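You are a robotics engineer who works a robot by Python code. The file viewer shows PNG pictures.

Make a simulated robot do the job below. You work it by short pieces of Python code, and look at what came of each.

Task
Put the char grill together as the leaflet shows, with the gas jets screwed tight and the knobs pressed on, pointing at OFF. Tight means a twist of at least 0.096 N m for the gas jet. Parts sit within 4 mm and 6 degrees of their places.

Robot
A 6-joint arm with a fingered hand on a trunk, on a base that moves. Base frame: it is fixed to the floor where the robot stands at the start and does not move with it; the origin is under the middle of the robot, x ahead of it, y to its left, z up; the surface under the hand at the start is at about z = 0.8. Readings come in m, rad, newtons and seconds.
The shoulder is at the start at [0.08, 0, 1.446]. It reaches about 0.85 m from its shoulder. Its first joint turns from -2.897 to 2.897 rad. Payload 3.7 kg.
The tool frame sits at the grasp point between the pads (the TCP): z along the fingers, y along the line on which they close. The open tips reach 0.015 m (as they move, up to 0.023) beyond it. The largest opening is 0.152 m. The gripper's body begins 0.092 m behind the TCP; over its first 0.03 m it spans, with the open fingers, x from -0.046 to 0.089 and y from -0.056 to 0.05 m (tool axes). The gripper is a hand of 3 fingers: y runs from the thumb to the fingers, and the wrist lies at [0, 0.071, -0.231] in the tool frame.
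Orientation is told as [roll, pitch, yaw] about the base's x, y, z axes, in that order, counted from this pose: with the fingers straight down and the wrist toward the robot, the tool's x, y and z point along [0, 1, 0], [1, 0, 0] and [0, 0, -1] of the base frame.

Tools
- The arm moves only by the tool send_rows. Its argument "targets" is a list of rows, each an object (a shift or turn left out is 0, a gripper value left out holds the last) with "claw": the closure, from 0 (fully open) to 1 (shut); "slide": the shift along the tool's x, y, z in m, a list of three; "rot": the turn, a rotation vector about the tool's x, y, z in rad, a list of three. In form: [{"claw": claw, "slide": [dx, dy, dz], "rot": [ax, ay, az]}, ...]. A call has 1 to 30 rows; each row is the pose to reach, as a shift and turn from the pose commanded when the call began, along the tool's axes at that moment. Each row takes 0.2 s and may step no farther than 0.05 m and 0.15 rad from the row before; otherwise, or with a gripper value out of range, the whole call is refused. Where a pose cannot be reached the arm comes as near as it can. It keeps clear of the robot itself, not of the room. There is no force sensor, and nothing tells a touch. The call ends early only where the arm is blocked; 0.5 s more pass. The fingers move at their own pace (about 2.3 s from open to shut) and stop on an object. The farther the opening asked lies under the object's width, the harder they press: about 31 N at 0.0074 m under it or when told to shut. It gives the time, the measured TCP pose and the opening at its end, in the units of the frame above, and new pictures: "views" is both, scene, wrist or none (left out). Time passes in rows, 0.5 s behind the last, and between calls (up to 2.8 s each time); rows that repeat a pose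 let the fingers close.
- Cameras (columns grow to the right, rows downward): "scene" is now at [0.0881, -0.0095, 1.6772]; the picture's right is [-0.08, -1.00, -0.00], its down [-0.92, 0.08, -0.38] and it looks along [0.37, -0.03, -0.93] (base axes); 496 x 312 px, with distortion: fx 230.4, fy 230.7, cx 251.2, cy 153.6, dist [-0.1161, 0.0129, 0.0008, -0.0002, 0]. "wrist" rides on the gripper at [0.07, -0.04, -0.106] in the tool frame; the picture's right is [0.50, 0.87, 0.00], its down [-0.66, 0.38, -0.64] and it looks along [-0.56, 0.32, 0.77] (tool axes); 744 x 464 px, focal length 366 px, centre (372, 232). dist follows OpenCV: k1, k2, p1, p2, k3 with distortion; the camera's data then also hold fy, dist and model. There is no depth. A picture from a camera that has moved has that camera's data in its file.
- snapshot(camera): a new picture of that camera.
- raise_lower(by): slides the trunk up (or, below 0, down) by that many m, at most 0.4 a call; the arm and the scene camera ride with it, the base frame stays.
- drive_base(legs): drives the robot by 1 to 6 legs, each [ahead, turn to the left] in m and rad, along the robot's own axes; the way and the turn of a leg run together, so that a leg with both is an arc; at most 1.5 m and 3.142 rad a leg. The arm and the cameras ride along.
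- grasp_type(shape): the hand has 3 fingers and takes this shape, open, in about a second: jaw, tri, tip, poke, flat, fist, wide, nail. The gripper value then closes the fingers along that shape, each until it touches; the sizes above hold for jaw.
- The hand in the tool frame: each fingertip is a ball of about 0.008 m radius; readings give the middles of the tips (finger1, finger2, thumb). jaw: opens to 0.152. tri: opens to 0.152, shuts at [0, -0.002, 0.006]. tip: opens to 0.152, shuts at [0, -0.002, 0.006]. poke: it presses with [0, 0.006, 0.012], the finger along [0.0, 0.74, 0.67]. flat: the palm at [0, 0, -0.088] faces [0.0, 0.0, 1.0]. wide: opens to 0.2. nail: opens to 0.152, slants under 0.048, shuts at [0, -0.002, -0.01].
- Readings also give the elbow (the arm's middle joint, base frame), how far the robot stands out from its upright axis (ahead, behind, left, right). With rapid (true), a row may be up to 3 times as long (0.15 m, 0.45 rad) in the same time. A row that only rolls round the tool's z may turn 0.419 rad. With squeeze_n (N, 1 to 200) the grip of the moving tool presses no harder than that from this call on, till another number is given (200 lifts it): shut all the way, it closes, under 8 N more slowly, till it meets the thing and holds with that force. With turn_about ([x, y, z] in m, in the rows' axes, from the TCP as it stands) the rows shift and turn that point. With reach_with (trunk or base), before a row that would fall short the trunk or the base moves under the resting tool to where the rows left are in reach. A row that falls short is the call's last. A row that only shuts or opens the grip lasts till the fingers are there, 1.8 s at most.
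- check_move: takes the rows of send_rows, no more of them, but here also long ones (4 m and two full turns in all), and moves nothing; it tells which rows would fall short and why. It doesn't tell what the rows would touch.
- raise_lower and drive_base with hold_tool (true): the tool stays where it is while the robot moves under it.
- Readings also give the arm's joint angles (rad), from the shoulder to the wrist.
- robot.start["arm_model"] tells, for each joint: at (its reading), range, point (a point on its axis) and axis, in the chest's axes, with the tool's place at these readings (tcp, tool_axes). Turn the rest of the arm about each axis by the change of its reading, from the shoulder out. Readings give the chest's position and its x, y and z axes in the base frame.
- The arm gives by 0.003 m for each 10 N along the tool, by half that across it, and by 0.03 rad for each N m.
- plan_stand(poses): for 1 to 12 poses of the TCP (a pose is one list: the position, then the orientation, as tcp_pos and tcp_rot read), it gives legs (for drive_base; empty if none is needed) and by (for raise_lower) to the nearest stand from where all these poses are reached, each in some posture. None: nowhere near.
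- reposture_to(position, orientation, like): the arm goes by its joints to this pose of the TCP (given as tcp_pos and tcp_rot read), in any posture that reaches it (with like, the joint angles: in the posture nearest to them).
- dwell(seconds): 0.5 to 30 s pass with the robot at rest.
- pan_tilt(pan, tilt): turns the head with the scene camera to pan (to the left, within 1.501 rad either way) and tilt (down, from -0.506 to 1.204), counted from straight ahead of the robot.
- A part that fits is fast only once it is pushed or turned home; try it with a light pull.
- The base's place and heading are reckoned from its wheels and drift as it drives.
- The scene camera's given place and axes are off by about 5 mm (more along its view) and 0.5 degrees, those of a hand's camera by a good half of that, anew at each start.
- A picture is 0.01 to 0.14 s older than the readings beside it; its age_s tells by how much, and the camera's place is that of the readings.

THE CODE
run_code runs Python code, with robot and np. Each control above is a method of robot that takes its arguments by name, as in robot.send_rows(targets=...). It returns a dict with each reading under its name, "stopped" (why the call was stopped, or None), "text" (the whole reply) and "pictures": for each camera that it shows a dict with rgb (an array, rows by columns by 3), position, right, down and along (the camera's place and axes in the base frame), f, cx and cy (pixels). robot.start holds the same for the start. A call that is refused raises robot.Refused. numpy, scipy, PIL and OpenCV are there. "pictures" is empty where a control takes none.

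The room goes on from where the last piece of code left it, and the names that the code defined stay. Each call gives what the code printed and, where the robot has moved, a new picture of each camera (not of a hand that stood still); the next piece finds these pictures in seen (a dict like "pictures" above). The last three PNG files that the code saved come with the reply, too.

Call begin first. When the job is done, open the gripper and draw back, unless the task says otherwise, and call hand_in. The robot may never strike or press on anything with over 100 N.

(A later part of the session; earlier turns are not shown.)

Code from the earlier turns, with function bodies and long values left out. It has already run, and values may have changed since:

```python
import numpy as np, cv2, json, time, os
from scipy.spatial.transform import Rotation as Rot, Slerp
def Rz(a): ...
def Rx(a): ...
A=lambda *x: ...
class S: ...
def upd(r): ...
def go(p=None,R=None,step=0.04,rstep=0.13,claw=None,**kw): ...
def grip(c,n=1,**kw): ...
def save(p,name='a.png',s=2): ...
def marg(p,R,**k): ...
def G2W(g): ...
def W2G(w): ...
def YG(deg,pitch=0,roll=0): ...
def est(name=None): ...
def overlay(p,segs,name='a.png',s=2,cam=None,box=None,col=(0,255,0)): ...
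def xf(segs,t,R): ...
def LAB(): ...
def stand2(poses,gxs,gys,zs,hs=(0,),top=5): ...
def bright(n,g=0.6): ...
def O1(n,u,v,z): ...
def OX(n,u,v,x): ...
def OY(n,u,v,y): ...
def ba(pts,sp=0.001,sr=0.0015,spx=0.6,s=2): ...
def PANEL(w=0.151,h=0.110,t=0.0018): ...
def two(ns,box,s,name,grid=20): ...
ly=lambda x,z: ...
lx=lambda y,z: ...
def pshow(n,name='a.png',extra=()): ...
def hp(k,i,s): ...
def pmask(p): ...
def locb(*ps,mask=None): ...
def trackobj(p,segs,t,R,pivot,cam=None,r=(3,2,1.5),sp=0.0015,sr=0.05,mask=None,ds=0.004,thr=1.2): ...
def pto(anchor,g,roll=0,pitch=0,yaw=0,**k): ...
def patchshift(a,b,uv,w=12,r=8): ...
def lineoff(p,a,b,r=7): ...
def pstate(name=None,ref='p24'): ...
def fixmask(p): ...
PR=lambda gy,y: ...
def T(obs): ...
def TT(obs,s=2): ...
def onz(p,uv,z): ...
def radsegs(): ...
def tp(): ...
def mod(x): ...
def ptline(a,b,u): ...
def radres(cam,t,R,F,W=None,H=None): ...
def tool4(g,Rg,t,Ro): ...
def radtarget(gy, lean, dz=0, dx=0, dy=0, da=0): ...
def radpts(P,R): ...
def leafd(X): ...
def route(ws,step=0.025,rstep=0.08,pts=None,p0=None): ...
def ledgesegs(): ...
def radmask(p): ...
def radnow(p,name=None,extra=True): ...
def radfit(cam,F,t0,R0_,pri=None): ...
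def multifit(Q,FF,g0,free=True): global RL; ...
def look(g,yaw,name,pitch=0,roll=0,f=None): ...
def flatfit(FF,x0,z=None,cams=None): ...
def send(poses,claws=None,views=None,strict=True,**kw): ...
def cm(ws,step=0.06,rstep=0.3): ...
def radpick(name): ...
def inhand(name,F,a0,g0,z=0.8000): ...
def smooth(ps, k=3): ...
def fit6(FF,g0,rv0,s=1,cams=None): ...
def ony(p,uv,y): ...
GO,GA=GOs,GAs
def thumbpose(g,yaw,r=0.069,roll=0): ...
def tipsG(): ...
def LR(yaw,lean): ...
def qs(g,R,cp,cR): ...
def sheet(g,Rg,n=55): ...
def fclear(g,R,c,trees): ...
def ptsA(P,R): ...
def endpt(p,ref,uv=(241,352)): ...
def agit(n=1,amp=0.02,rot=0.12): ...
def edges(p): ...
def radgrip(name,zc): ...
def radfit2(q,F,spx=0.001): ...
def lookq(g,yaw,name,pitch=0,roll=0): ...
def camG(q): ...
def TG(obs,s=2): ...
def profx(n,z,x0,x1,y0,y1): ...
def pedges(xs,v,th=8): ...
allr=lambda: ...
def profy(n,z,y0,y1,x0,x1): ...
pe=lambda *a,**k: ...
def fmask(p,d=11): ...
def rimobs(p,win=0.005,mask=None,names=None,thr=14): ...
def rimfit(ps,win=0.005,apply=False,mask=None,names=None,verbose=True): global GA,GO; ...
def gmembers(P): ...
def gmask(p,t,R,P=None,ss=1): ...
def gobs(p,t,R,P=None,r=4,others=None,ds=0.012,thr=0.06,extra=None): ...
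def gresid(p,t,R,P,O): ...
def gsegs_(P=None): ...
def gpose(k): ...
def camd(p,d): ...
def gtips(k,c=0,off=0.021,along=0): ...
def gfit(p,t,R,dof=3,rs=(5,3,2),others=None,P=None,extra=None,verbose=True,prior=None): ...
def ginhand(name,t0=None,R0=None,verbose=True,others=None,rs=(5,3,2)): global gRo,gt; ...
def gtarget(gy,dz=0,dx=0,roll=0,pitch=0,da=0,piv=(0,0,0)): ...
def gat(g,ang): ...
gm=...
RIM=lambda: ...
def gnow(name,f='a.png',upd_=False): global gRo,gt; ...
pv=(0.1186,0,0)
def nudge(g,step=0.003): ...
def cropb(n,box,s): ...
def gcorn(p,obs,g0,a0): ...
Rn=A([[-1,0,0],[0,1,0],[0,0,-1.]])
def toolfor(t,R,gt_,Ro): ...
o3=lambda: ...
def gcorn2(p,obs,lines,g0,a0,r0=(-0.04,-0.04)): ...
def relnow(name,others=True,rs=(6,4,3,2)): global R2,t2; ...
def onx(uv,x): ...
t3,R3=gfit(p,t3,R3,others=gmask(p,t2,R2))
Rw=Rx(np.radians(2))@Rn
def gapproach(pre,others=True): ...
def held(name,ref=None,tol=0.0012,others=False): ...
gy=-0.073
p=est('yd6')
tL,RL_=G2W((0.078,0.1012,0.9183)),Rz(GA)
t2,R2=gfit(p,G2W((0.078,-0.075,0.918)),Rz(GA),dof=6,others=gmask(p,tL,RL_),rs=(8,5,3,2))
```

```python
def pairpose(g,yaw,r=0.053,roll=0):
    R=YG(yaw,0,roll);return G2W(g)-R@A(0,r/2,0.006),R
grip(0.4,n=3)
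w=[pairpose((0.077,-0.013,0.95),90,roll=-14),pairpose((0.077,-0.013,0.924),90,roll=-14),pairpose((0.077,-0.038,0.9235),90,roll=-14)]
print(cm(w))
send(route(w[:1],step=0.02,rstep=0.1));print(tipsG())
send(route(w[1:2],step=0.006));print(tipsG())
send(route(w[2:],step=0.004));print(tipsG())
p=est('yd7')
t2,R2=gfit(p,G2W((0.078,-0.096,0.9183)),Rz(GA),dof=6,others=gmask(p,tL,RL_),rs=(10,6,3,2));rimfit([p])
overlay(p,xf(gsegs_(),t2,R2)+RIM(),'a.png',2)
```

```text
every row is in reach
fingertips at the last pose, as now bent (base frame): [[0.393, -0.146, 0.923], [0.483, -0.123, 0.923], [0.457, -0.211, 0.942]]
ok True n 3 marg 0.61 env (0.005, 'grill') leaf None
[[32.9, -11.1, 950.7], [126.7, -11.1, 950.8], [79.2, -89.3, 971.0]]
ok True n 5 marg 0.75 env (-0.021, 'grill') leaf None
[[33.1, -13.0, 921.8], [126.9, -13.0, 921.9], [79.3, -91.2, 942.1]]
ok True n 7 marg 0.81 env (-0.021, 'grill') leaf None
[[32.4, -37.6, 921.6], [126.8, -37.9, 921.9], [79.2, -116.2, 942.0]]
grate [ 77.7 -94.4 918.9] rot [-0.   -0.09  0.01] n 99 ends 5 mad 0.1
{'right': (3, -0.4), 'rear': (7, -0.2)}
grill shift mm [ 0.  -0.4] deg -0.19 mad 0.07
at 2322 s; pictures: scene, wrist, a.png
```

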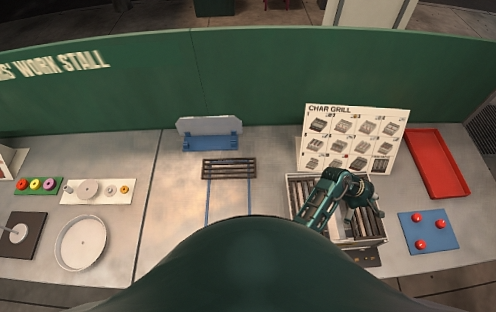

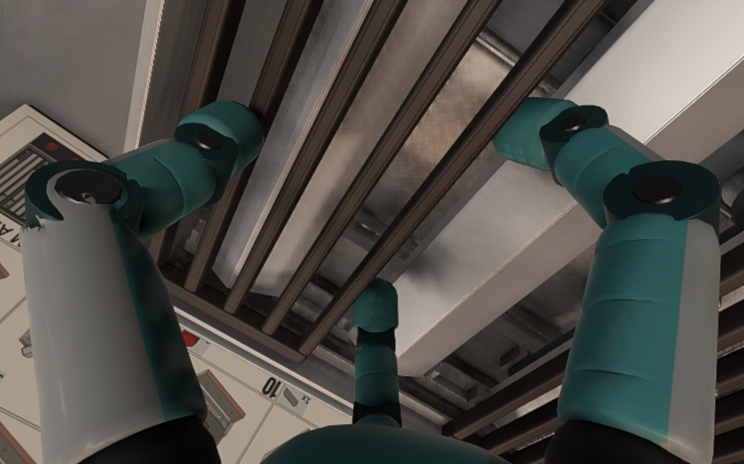

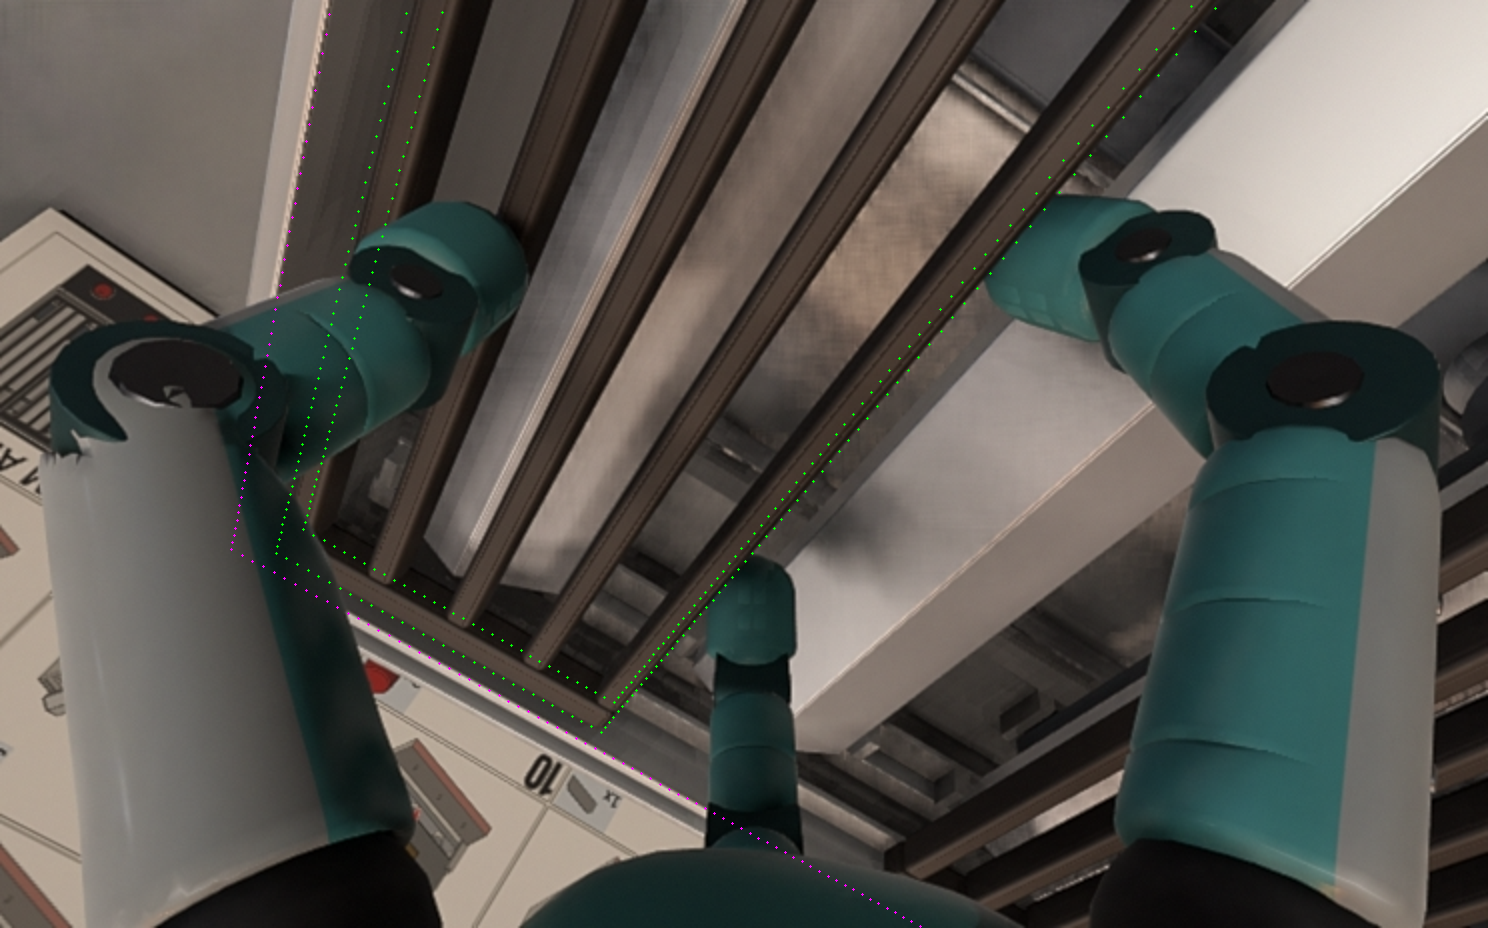

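```python
send(route([pairpose((0.077,-0.0463,0.9235),90,roll=-14)],step=0.002));print(tipsG())
p=est('yd8')
t2,R2=gfit(p,G2W((0.078,-0.102,0.9183)),Rz(GA),dof=6,others=gmask(p,tL,RL_),rs=(8,6,3,2));rimfit([p])
send(route([pairpose((0.077,-0.040,0.925),90,roll=-14),pairpose((0.077,-0.038,0.955),90,roll=-14)],step=0.008))
grip(0.0,n=1)
p=look((0.085,-0.04,1.0),100,'yd9')
tR_,RR_=gfit(p,t2,R2,dof=6,others=gmask(p,tL,RL_));tL,RL_=gfit(p,tL,RL_,dof=3,others=gmask(p,tR_,RR_));rimfit([p])
overlay(p,xf(gsegs_(),tR_,RR_)+xf(gsegs_(),tL,RL_)+RIM(),'a.png',2)
```

```text
ok True n 5 marg 0.82 env (-0.022, 'grill') leaf None
[[32.7, -43.4, 922.3], [126.9, -44.4, 921.9], [79.3, -122.7, 941.9]]
grate [  78.3 -101.6  917.5] rot [ 0.05 -0.08 -0.16] n 96 ends 5 mad 0.1
{'right': (2, 1.3), 'rear': (7, -2.1)}
grill shift mm [-1.9  1.3] deg -0.27 mad 0.04
ok True n 5 marg 0.74 env (-0.02, 'grill') leaf None
ok True n 3 marg 0.41 env (0.02, 'grill') leaf None
grate [  78.6 -101.7  916.6] rot [-0.02 -0.13 -0.14] n 81 ends 3 mad 0.09
grate [ 77.5 100.5 918.3] rot [0.   0.   0.04] n 77 ends 4 mad 0.24
{'left': (7, -2.1), 'rear': (15, -1.6)}
grill shift mm [-1.6 -2.2] deg 0.06 mad 0.06
at 2328 s; pictures: scene, wrist, a.png
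```

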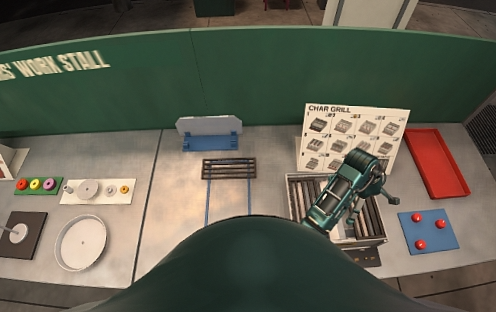

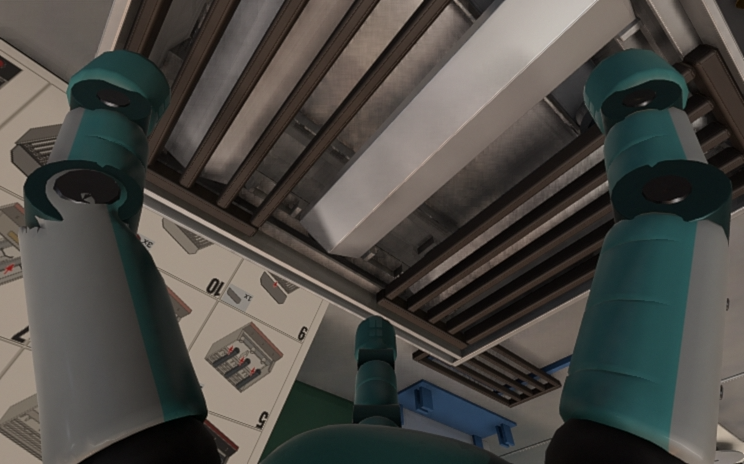

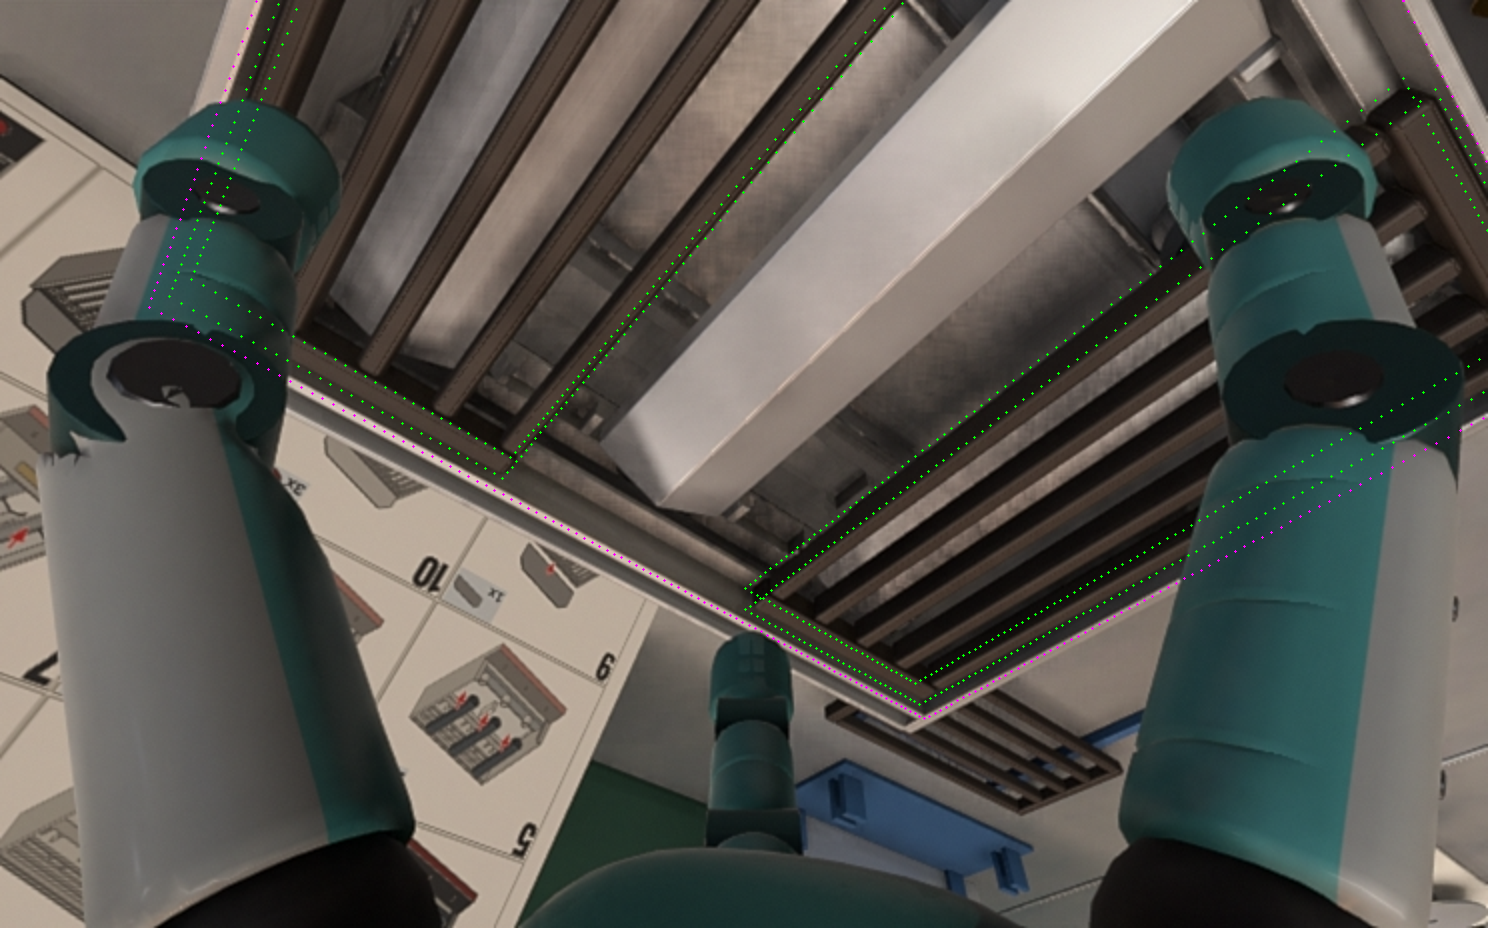

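```python
w=[(G2W((0.078,0.08,0.985)),YG(105)),(G2W((0.11,0.2,0.98)),YG(122)),(G2W((0.22,0.35,0.95)),YG(160)),(G2W((0.28,0.36,0.92)),YG(172))]
print(cm(w));send(route(w,step=0.04,rstep=0.12))
p=est('ye0');t2,R2=gfit(p,t3,R3,dof=6,rs=(8,5,3,2));save(p,'b.png',2)
print([(onz(p,A(uv),0.8102)*1000).round()[:2].tolist() for uv in []])
want=A(0.0015,-0.016,0.0075)
Pg,Rg_=toolfor(t2,R2,want,Rw);print(W2G(Pg),marg(Pg,Rg_),cm([(Pg,Rg_)]))
```

```text
every row is in reach
fingertips at the last pose, as now bent (base frame): [[0.502, 0.223, 0.913], [0.486, 0.368, 0.912], [0.621, 0.31, 0.912]]
ok True n 16 marg 0.22 env (0.024, 'grill') leaf None
grate [310.  380.9 810.2] rot [ 0.02  0.08 89.74] n 134 ends 22 mad 0.1
[]
[0.2943 0.3825 0.8183] 0.24258836234199466 every row is in reach
fingertips at the last pose, as now bent (base frame): [[0.521, 0.244, 0.812], [0.486, 0.386, 0.812], [0.626, 0.346, 0.807]]
at 2331 s; pictures: scene, wrist, b.png
```

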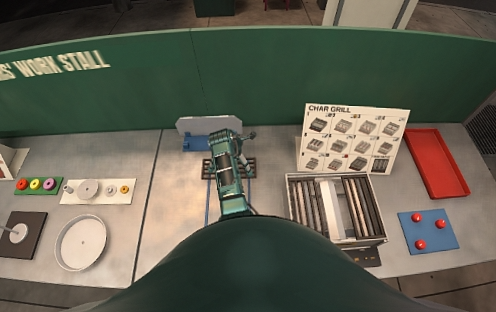

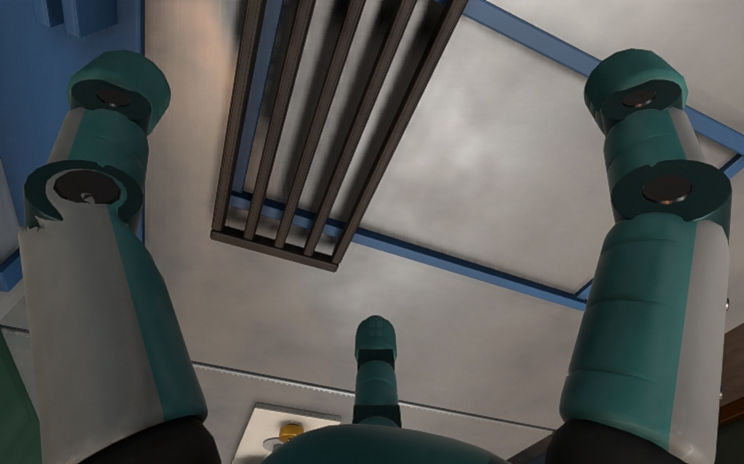

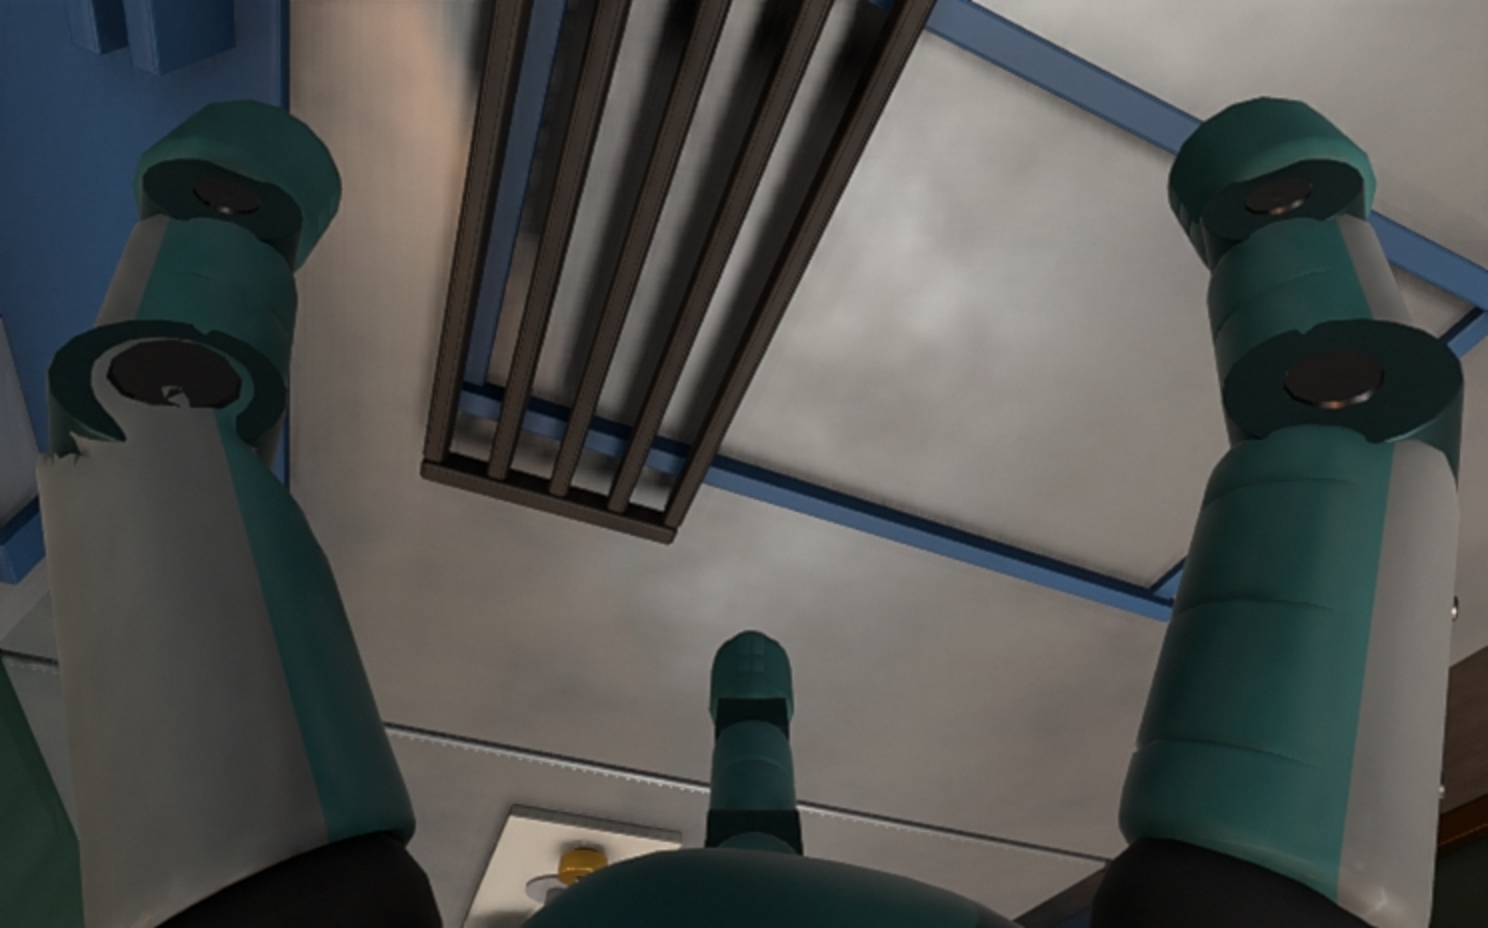

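```python
print([(onz(p,A(uv)/2,0.8102)*1000).round(1)[:2].tolist() for uv in [(928,30),(1100,118),(720,470),(900,525),(288,200)]])
want=A(0.0,-0.016,0.0075)
gapproach('ye',others=False)
```

```text
[[255.6, 301.0], [199.9, 301.8], [253.1, 461.5], [172.5, 462.1], [409.8, 409.8]]
[[251.7, 308.2, 813.8], [252.4, 454.2, 813.7], [378.0, 380.6, 809.3]] 179.73750634671586
every row is in reach
fingertips at the last pose, as now bent (base frame): [[0.521, 0.243, 0.812], [0.486, 0.385, 0.812], [0.627, 0.344, 0.807]]
ok True n 5 marg 0.12 env (0.0, 'left') leaf None
grate [310.2 380.7 810.4] rot [ 0.15  0.   89.75] n 112 ends 17 mad 0.1
rel [ -0.2 -14.5  34.5] [ 2.2  0.  -0.2] [[255.5, 307.0, 842.2], [256.4, 452.8, 841.3], [382.2, 379.2, 836.0]]
grate [310.3 380.  809.6] rot [ 0.16 -0.13 89.7 ] n 114 ends 16 mad 0.11
rel [ -0.8 -19.6  22. ] [ 2.2 -0.1 -0.1] [[249.0, 306.0, 828.9], [249.9, 451.8, 828.0], [375.8, 378.3, 822.7]]
grate [309.4 380.8 810.5] rot [ 0.13 -0.02 89.76] n 107 ends 14 mad 0.1
rel [  0.2 -18.1   9.5] [ 2.2  0.  -0.2] [[247.8, 307.2, 816.4], [249.5, 455.0, 817.1], [376.1, 380.6, 811.6]]
grate [310.2 381.4 809.9] rot [-0.01  0.01 89.85] n 109 ends 15 mad 0.12
rel [  0.1 -17.1   8.2] [ 2.6  0.1 -0.1] [[249.6, 306.6, 815.1], [251.0, 457.0, 816.0], [377.9, 381.5, 808.6]]
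([[75.4, 43.3, 5.2], [-75.0, 42.7, 4.6], [-0.1, -84.8, 6.1]], 150.8) [293.5 381.8 818.5] [0.2903 0.382  0.8179]
at 2336 s; pictures: scene, wrist, a.png
```

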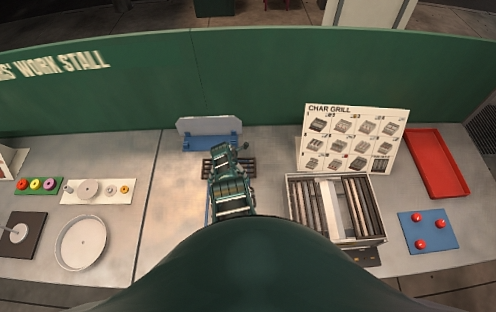

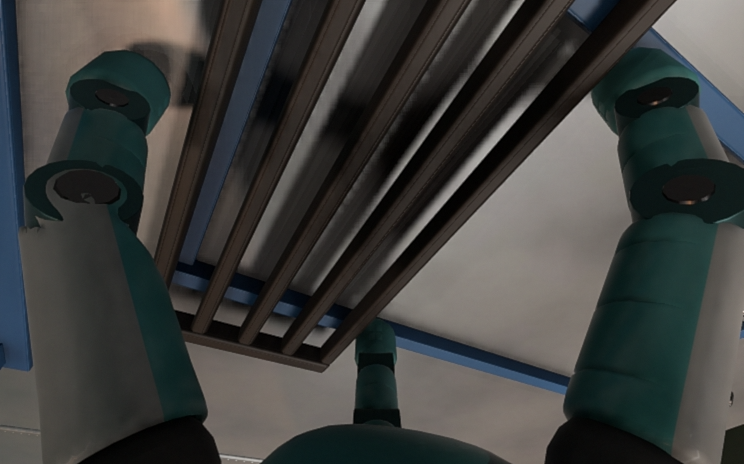

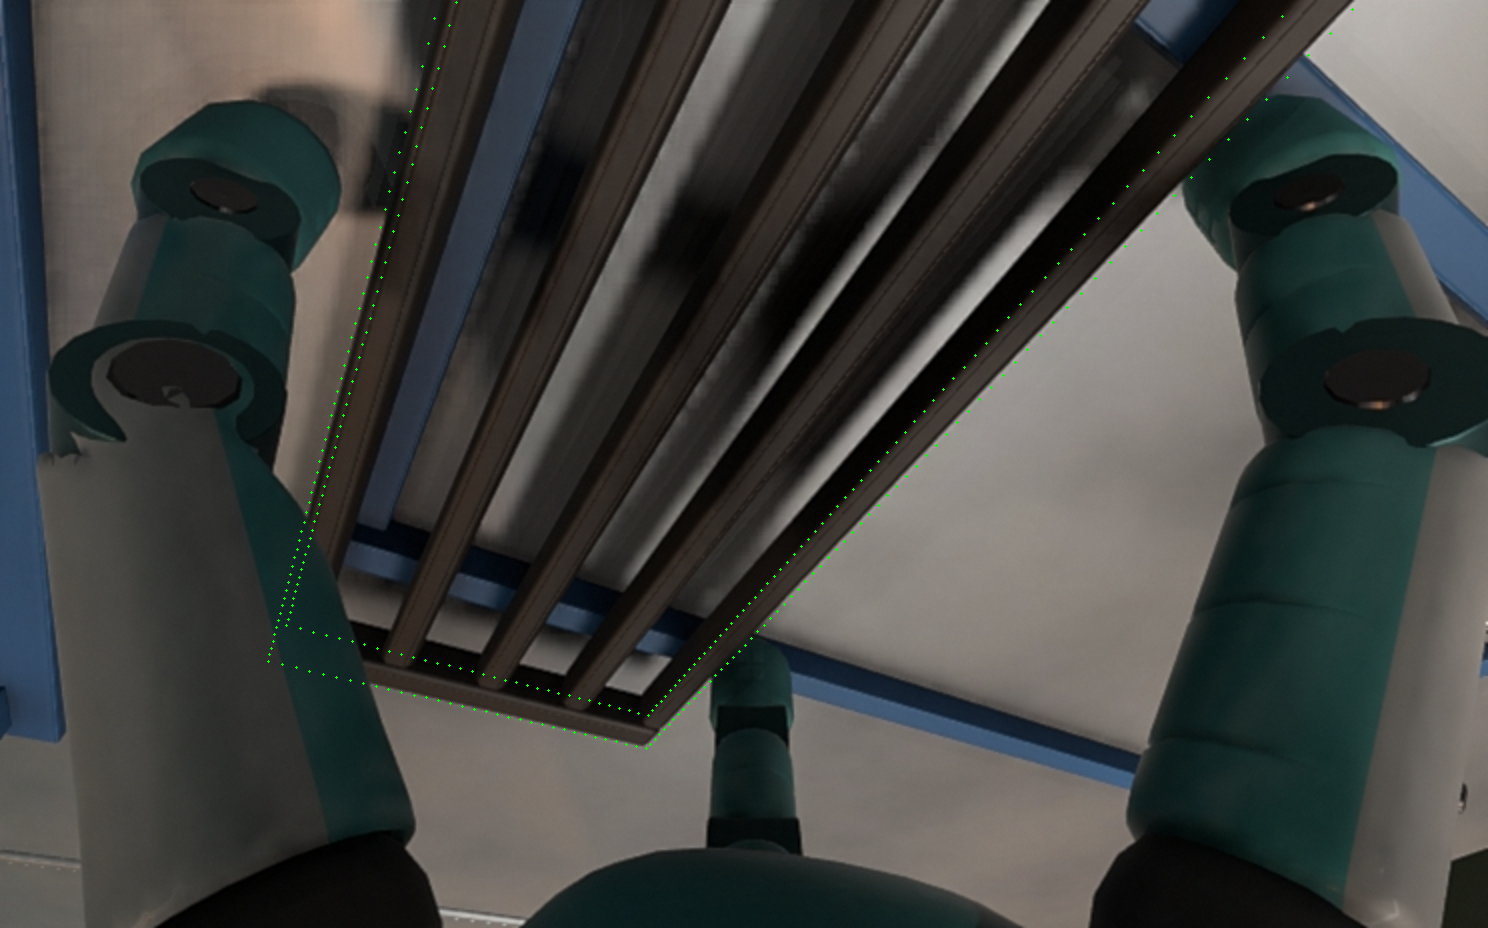

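```python
go(S.pc+S.R@A(0,-0.0012,0),step=0.003)
grip(1.0,n=1,squeeze_n=12);upd(robot.dwell(seconds=0.5));print(tp())
grip(1.0,n=1,squeeze_n=25);upd(robot.dwell(seconds=2));print(tp())
t2=t2+S.R@A(0,-0.004,0)
p,rel=relnow('yf',others=False,rs=(9,6,4,2));gt,gRo=rel,p['tR'].T@R2
overlay(p,xf(gsegs_(),t2,R2),'a.png',2)
held('yf0',gt)
go(S.pc+A(0,0,0.009),step=0.003)
if held('yf1',gt,tol=0.002):
    p0=S.pc.copy()
    send([(p0+A(0,0,z),S.Rc) for z in(0.012,0.0,0.012,0.0)])
    if held('yf2',gt,tol=0.002):
        send([(p0+A(0,0,z),S.Rc) for z in(0.02,0.0,0.02,0.0)])
        held('yf3',gt,tol=0.002)
```

```text
([[61.7, 36.3, 7.4], [-62.4, 37.8, 5.7], [-0.4, -75.9, 6.8]], 135.9)
([[52.2, 30.0, 8.5], [-51.0, 30.1, 6.6], [-0.6, -80.2, 4.6]], 115.9)
grate [316.1 372.7 809. ] rot [-0.6  -2.68 87.7 ] n 59 ends 12 mad 0.27
rel [  7.8 -23.2   6.5] [ 3.2 -2.6  1.8] [[262.7, 328.7, 809.2], [263.5, 431.9, 811.2], [373.4, 380.6, 808.3]]
yf0 NOT OK n 99 [  1.5 -24.6   4.7] edge z [2.7 6.7 6.9] ([[52.2, 30.0, 8.5], [-51.0, 30.1, 6.6], [-0.6, -80.2, 4.6]], 115.9)
yf1 held n 98 [  1.9 -24.6   5.1] edge z [2.8 7.1 7.5] ([[52.2, 30.0, 8.5], [-52.8, 30.0, 7.1], [-0.6, -80.2, 4.6]], 115.2)
yf2 held n 97 [  1.6 -24.6   5.1] edge z [2.9 7.1 7.6] ([[52.2, 30.0, 8.5], [-51.4, 30.3, 7.6], [-0.6, -80.2, 4.6]], 115.2)
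yf3 held n 91 [  3.2 -24.5   5.1] edge z [2.7 7.8 7.4] ([[52.2, 30.0, 8.5], [-52.0, 30.3, 6.3], [-0.6, -80.2, 4.6]], 115.2)
at 2346 s; pictures: scene, wrist, a.png
```

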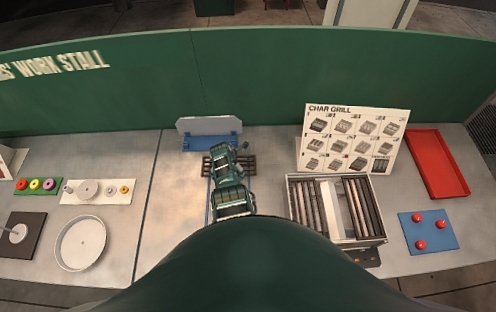

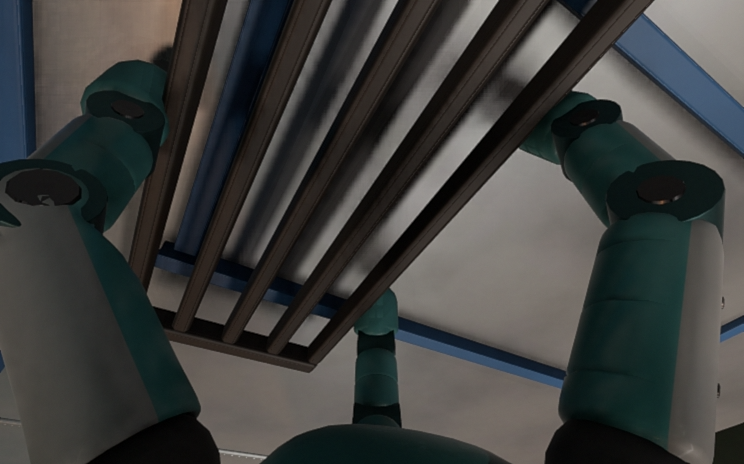

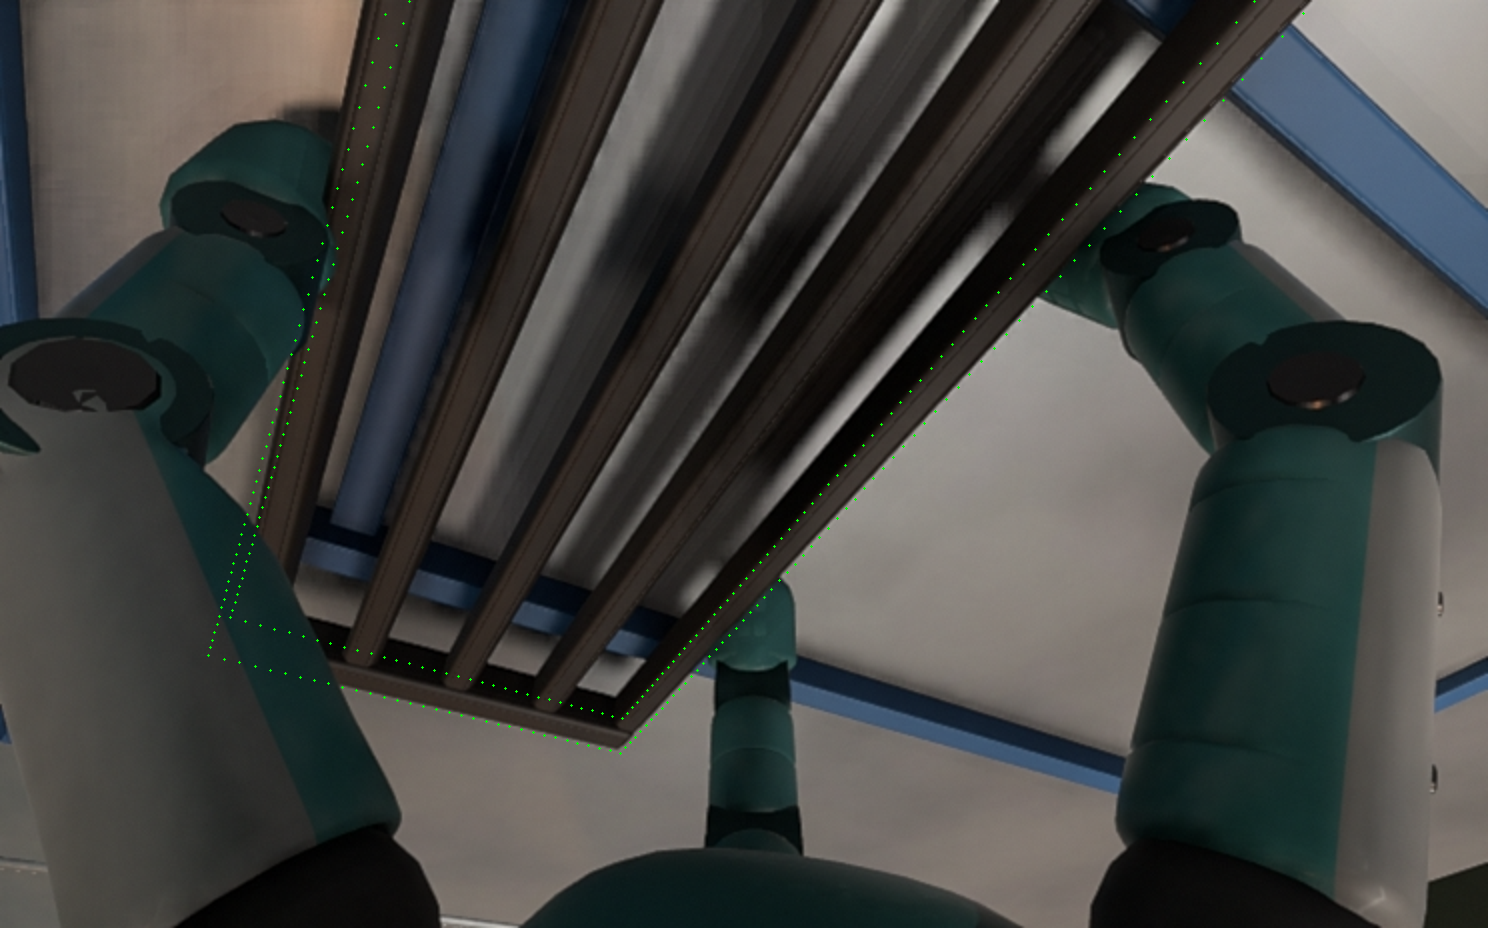

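```python
gt,gRo=A(0.0015,-0.0246,0.005),Rx(np.radians(2.6))@Rn
gt,gRo=ginhand('yf2',rs=(5,3,2))
gy=0.023
wa=[gat((0.295,0.378,0.836),88),gat((0.19,0.35,0.84),42)]
wb=[gat((0.16,0.33,0.90),40),gat((0.14,0.30,0.956),40)]
wc=[gat((0.10,0.17,0.956),20),gtarget(0.06,dz=0.0385),gtarget(gy,dz=0.0385)]
pv3=(0.1186,-0.05,0)
fin=gtarget(gy+0.001,dz=0.001,roll=11.5,piv=pv3)
print(cm(wa+wb+wc+[fin]));print([round(float(marg(P,R)),2) for P,R in wa+wb+wc+[fin]])
send(route(wa,step=0.013,rstep=0.08))
ok=held('yg1',gt,tol=0.001)
if ok:
    send(route(wb,step=0.016));ok=held('yg2',gt,tol=0.0015)
if ok:
    send(route(wc,step=0.02,rstep=0.07));p=est('yg3');print(tp());save(p,'a.png',2)
```

```text
grate [319.3 380.1 818. ] rot [-0.17  0.34 89.48] n 98 ends 12 mad 0.11
  in hand [  1.1 -24.6   5.2] [2.51 0.38 0.11]
every row is in reach
fingertips at the last pose, as now bent (base frame): [[0.361, -0.037, 0.938], [0.462, -0.011, 0.939], [0.438, -0.128, 0.916]]
[0.19, 0.72, 0.5, 0.35, 0.37, 0.38, 0.44, 0.43]
ok True n 13 marg 0.19 env (-0.011, 'left') leaf None
yg1 held n 104 [  0.9 -24.7   5.5] edge z [3.2 7.6 8.1] ([[52.2, 30.0, 8.5], [-50.8, 30.7, 7.0], [-0.6, -80.2, 4.6]], 115.1)
ok True n 10 marg 0.35 env (0.012, 'left') leaf None
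yg2 held n 102 [  1.1 -24.7   5.6] edge z [3.3 7.7 8.1] ([[52.2, 30.0, 8.5], [-50.8, 30.7, 7.0], [-0.6, -80.2, 4.6]], 115.0)
ok True n 15 marg 0.35 env (0.008, 'grill') leaf None
([[52.2, 30.0, 8.5], [-51.3, 28.4, 6.9], [-0.6, -80.2, 4.6]], 114.7)
at 2355 s; pictures: scene, wrist, a.png
```

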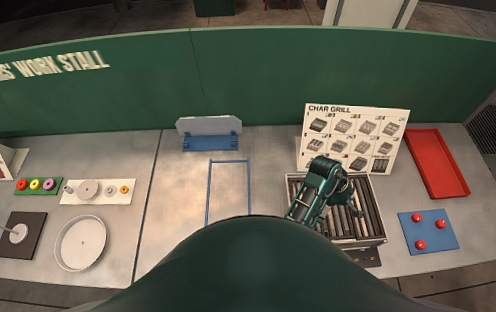

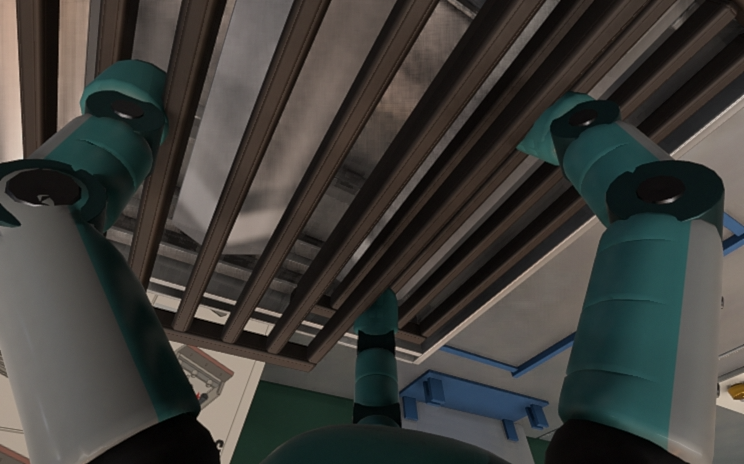

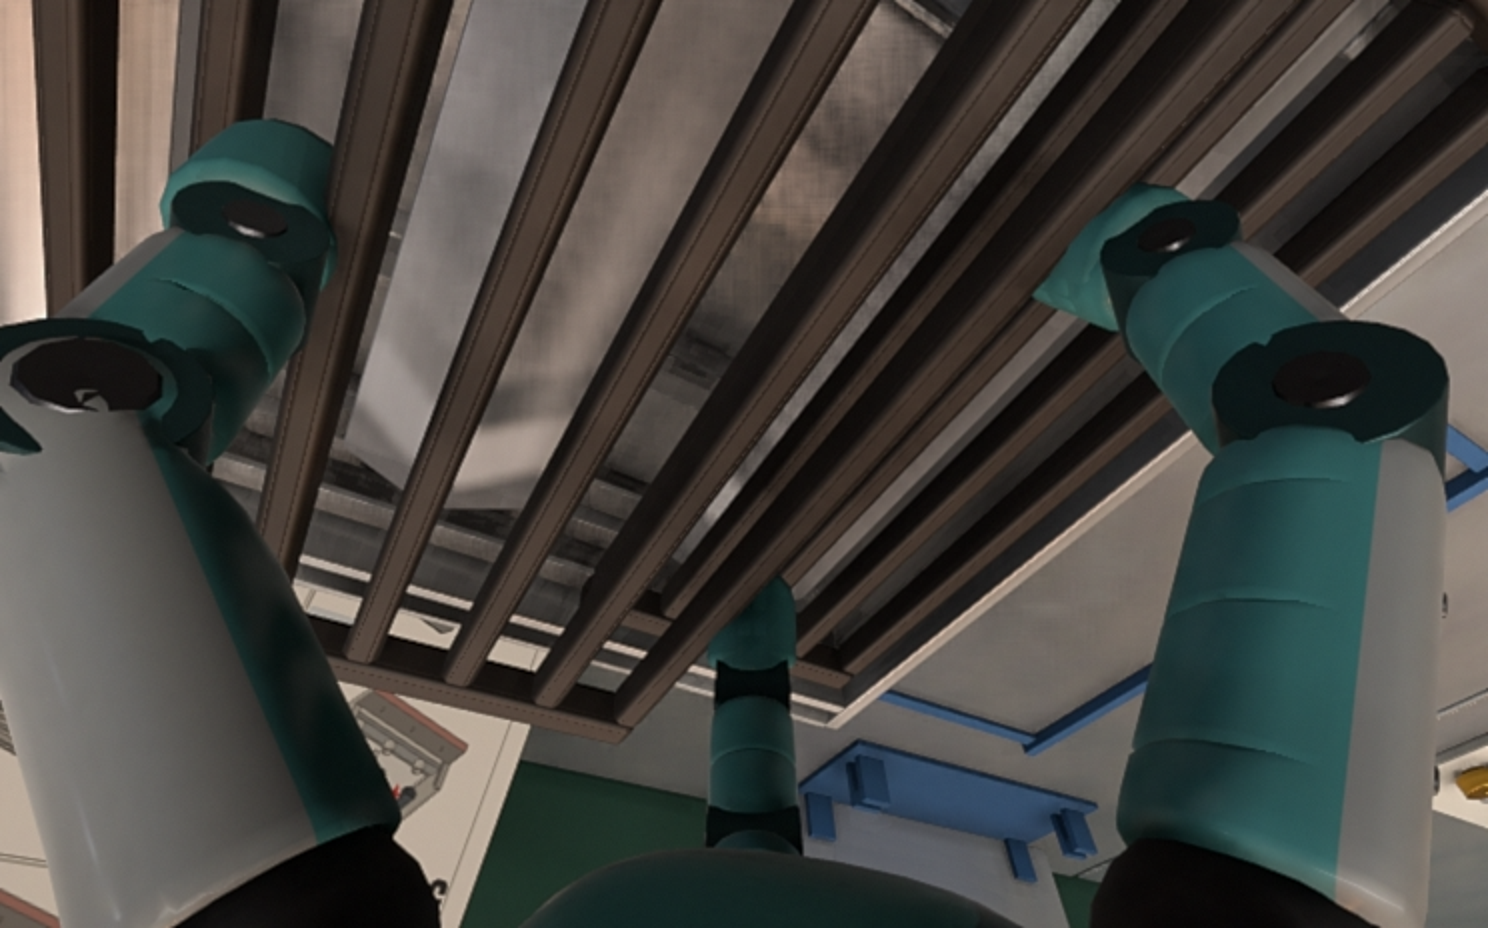

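```python
gt,gRo=ginhand('yg2',verbose=False)
tR_,RR_=G2W((0.078,-0.1024,0.9183)),Rz(GA);tL,RL_=G2W((0.078,0.1015,0.9183)),Rz(GA)
nb=lambda p: gmask(p,tR_,RR_)|gmask(p,tL,RL_)
def gnow3(name,f=None):
    p=est(name);t_,R_=ginhand(name,others=nb(p),verbose=False)
    t,R=p['tp']+p['tR']@gt,p['tR']@gRo
    print(name,'in hand',(t_*1000).round(1),'corners',[(W2G(t+R@A(sx*0.1186,sy*0.05,0))*1000).round(1).tolist() for sx,sy in((1,-1),(-1,-1),(0,1))],'tcp err',(Rz(-GA)@(S.p-S.pc)*1000).round(1),'rot err',np.degrees(Rz(-GA)@Rot.from_matrix(S.R@S.Rc.T).as_rotvec()).round(2),tp()[1]);print('   tips',tipsG())
    rimfit([p],mask=gm)
    if f: overlay(p,xf(gsegs_(),t,R)+RIM(),f,2)
    return p
gy=0.024
send(route([gtarget(gy,dz=0.024,dx=-0.005,roll=11.5,pitch=2.5,piv=pv3),gtarget(gy,dz=0.012,dx=-0.005,roll=11.5,pitch=2.5,piv=pv3)],step=0.006,rstep=0.04))
p=gnow3('yh1','a.png')
```

```text
ok True n 8 marg 0.3 env (-0.011, 'grill') leaf None
yh1 in hand [  2.2 -24.9   5.6] corners [[193.6, -25.6, 928.1], [-43.3, -27.4, 939.8], [75.4, 71.4, 954.2]] tcp err [ 2.5  0.1 -0.3] rot err [ 0.18  0.39 -0.12] 114.0
   tips [[24.5, 75.5, 957.2], [127.9, 74.3, 953.6], [76.9, -31.9, 931.3]]
{'left': (14, 0.7)}
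grill shift mm [0.  0.7] deg -0.11 mad 0.13
at 2357 s; pictures: scene, wrist, a.png
```

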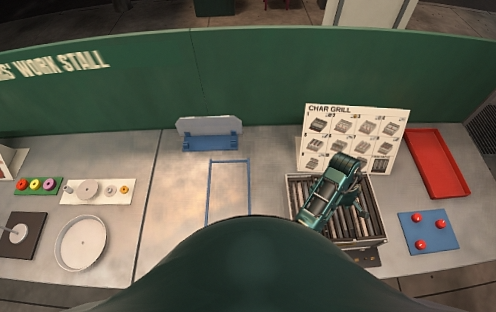

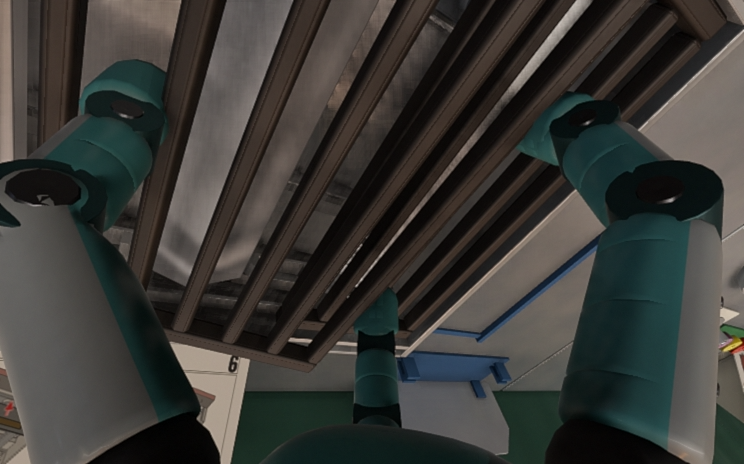

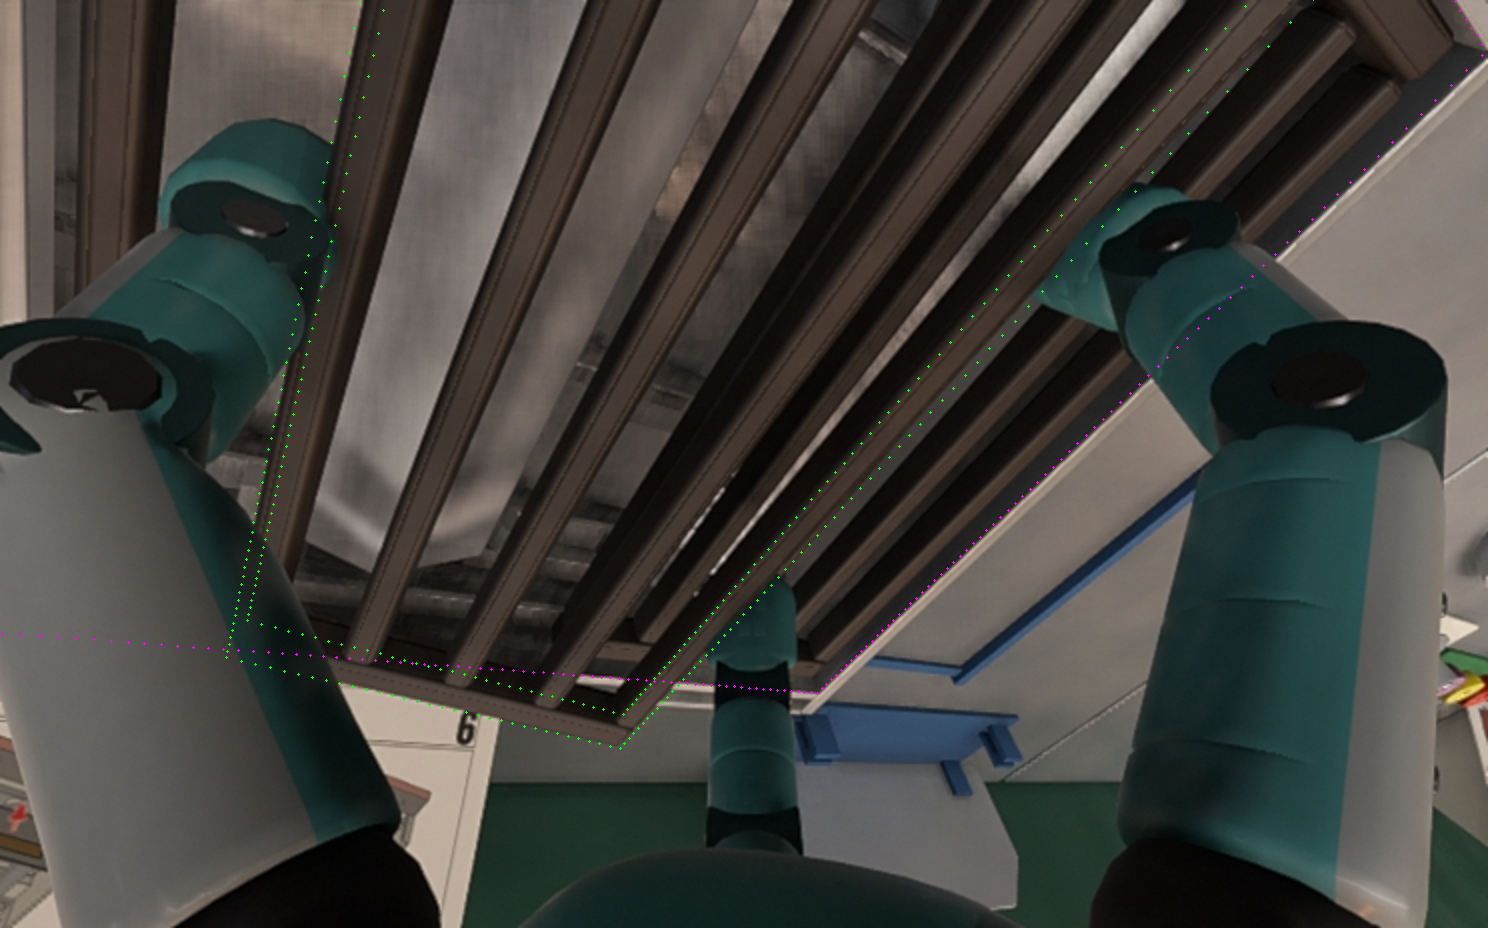

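```python
go(*gtarget(gy,dz=0.012,dx=-0.0008,roll=11.5,pitch=2.5,piv=pv3),step=0.0017)
p=gnow3('yh2')
go(*gtarget(gy,dz=0.011,dx=-0.0015,roll=11.5,pitch=0.1,piv=pv3),step=0.002,rstep=0.012)
p=gnow3('yh3')
if abs(S.p[2]-S.pc[2])<0.0018:
    go(*gtarget(gy,dz=0.004,dx=-0.002,roll=11.5,pitch=-0.2,piv=pv3),step=0.002,rstep=0.012)
    p=gnow3('yh4','a.png')
```

```text
yh2 in hand [  2.1 -24.9   5.6] corners [[197.2, -26.6, 928.9], [-39.7, -28.4, 940.6], [78.9, 70.5, 954.8]] tcp err [1.4 0.3 0.2] rot err [ 0.07  0.34 -0.07] 114.1
   tips [[27.5, 75.6, 957.6], [130.9, 74.5, 954.1], [80.1, -31.8, 931.9]]
{'left': (14, 0.8)}
grill shift mm [0.  0.9] deg -0.13 mad 0.1
yh3 in hand [  1.9 -24.9   5.7] corners [[197.2, -27.3, 928.1], [-40.0, -27.4, 929.6], [78.6, 70.7, 948.3]] tcp err [ 2.1 -1.5  0.4] rot err [-0.28  0.3   0.03] 113.8
   tips [[27.4, 75.2, 949.6], [130.9, 73.4, 950.5], [80.3, -32.7, 926.8]]
{'left': (11, 0.7)}
grill shift mm [0.  0.7] deg -0.05 mad 0.04
yh4 in hand [  1.5 -25.    5.8] corners [[197.6, -25.3, 920.0], [-39.6, -25.8, 919.7], [78.8, 72.3, 940.3]] tcp err [ 2.9  0.  -1. ] rot err [0.3  0.15 0.15] 114.0
   tips [[27.5, 76.7, 940.5], [131.0, 75.1, 942.1], [80.7, -30.8, 917.1]]
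{'left': (8, -0.4), 'rear': (1, -0.9)}
grill shift mm [-1.  -0.4] deg -0.09 mad 0.05
at 2361 s; pictures: scene, wrist, a.png
```

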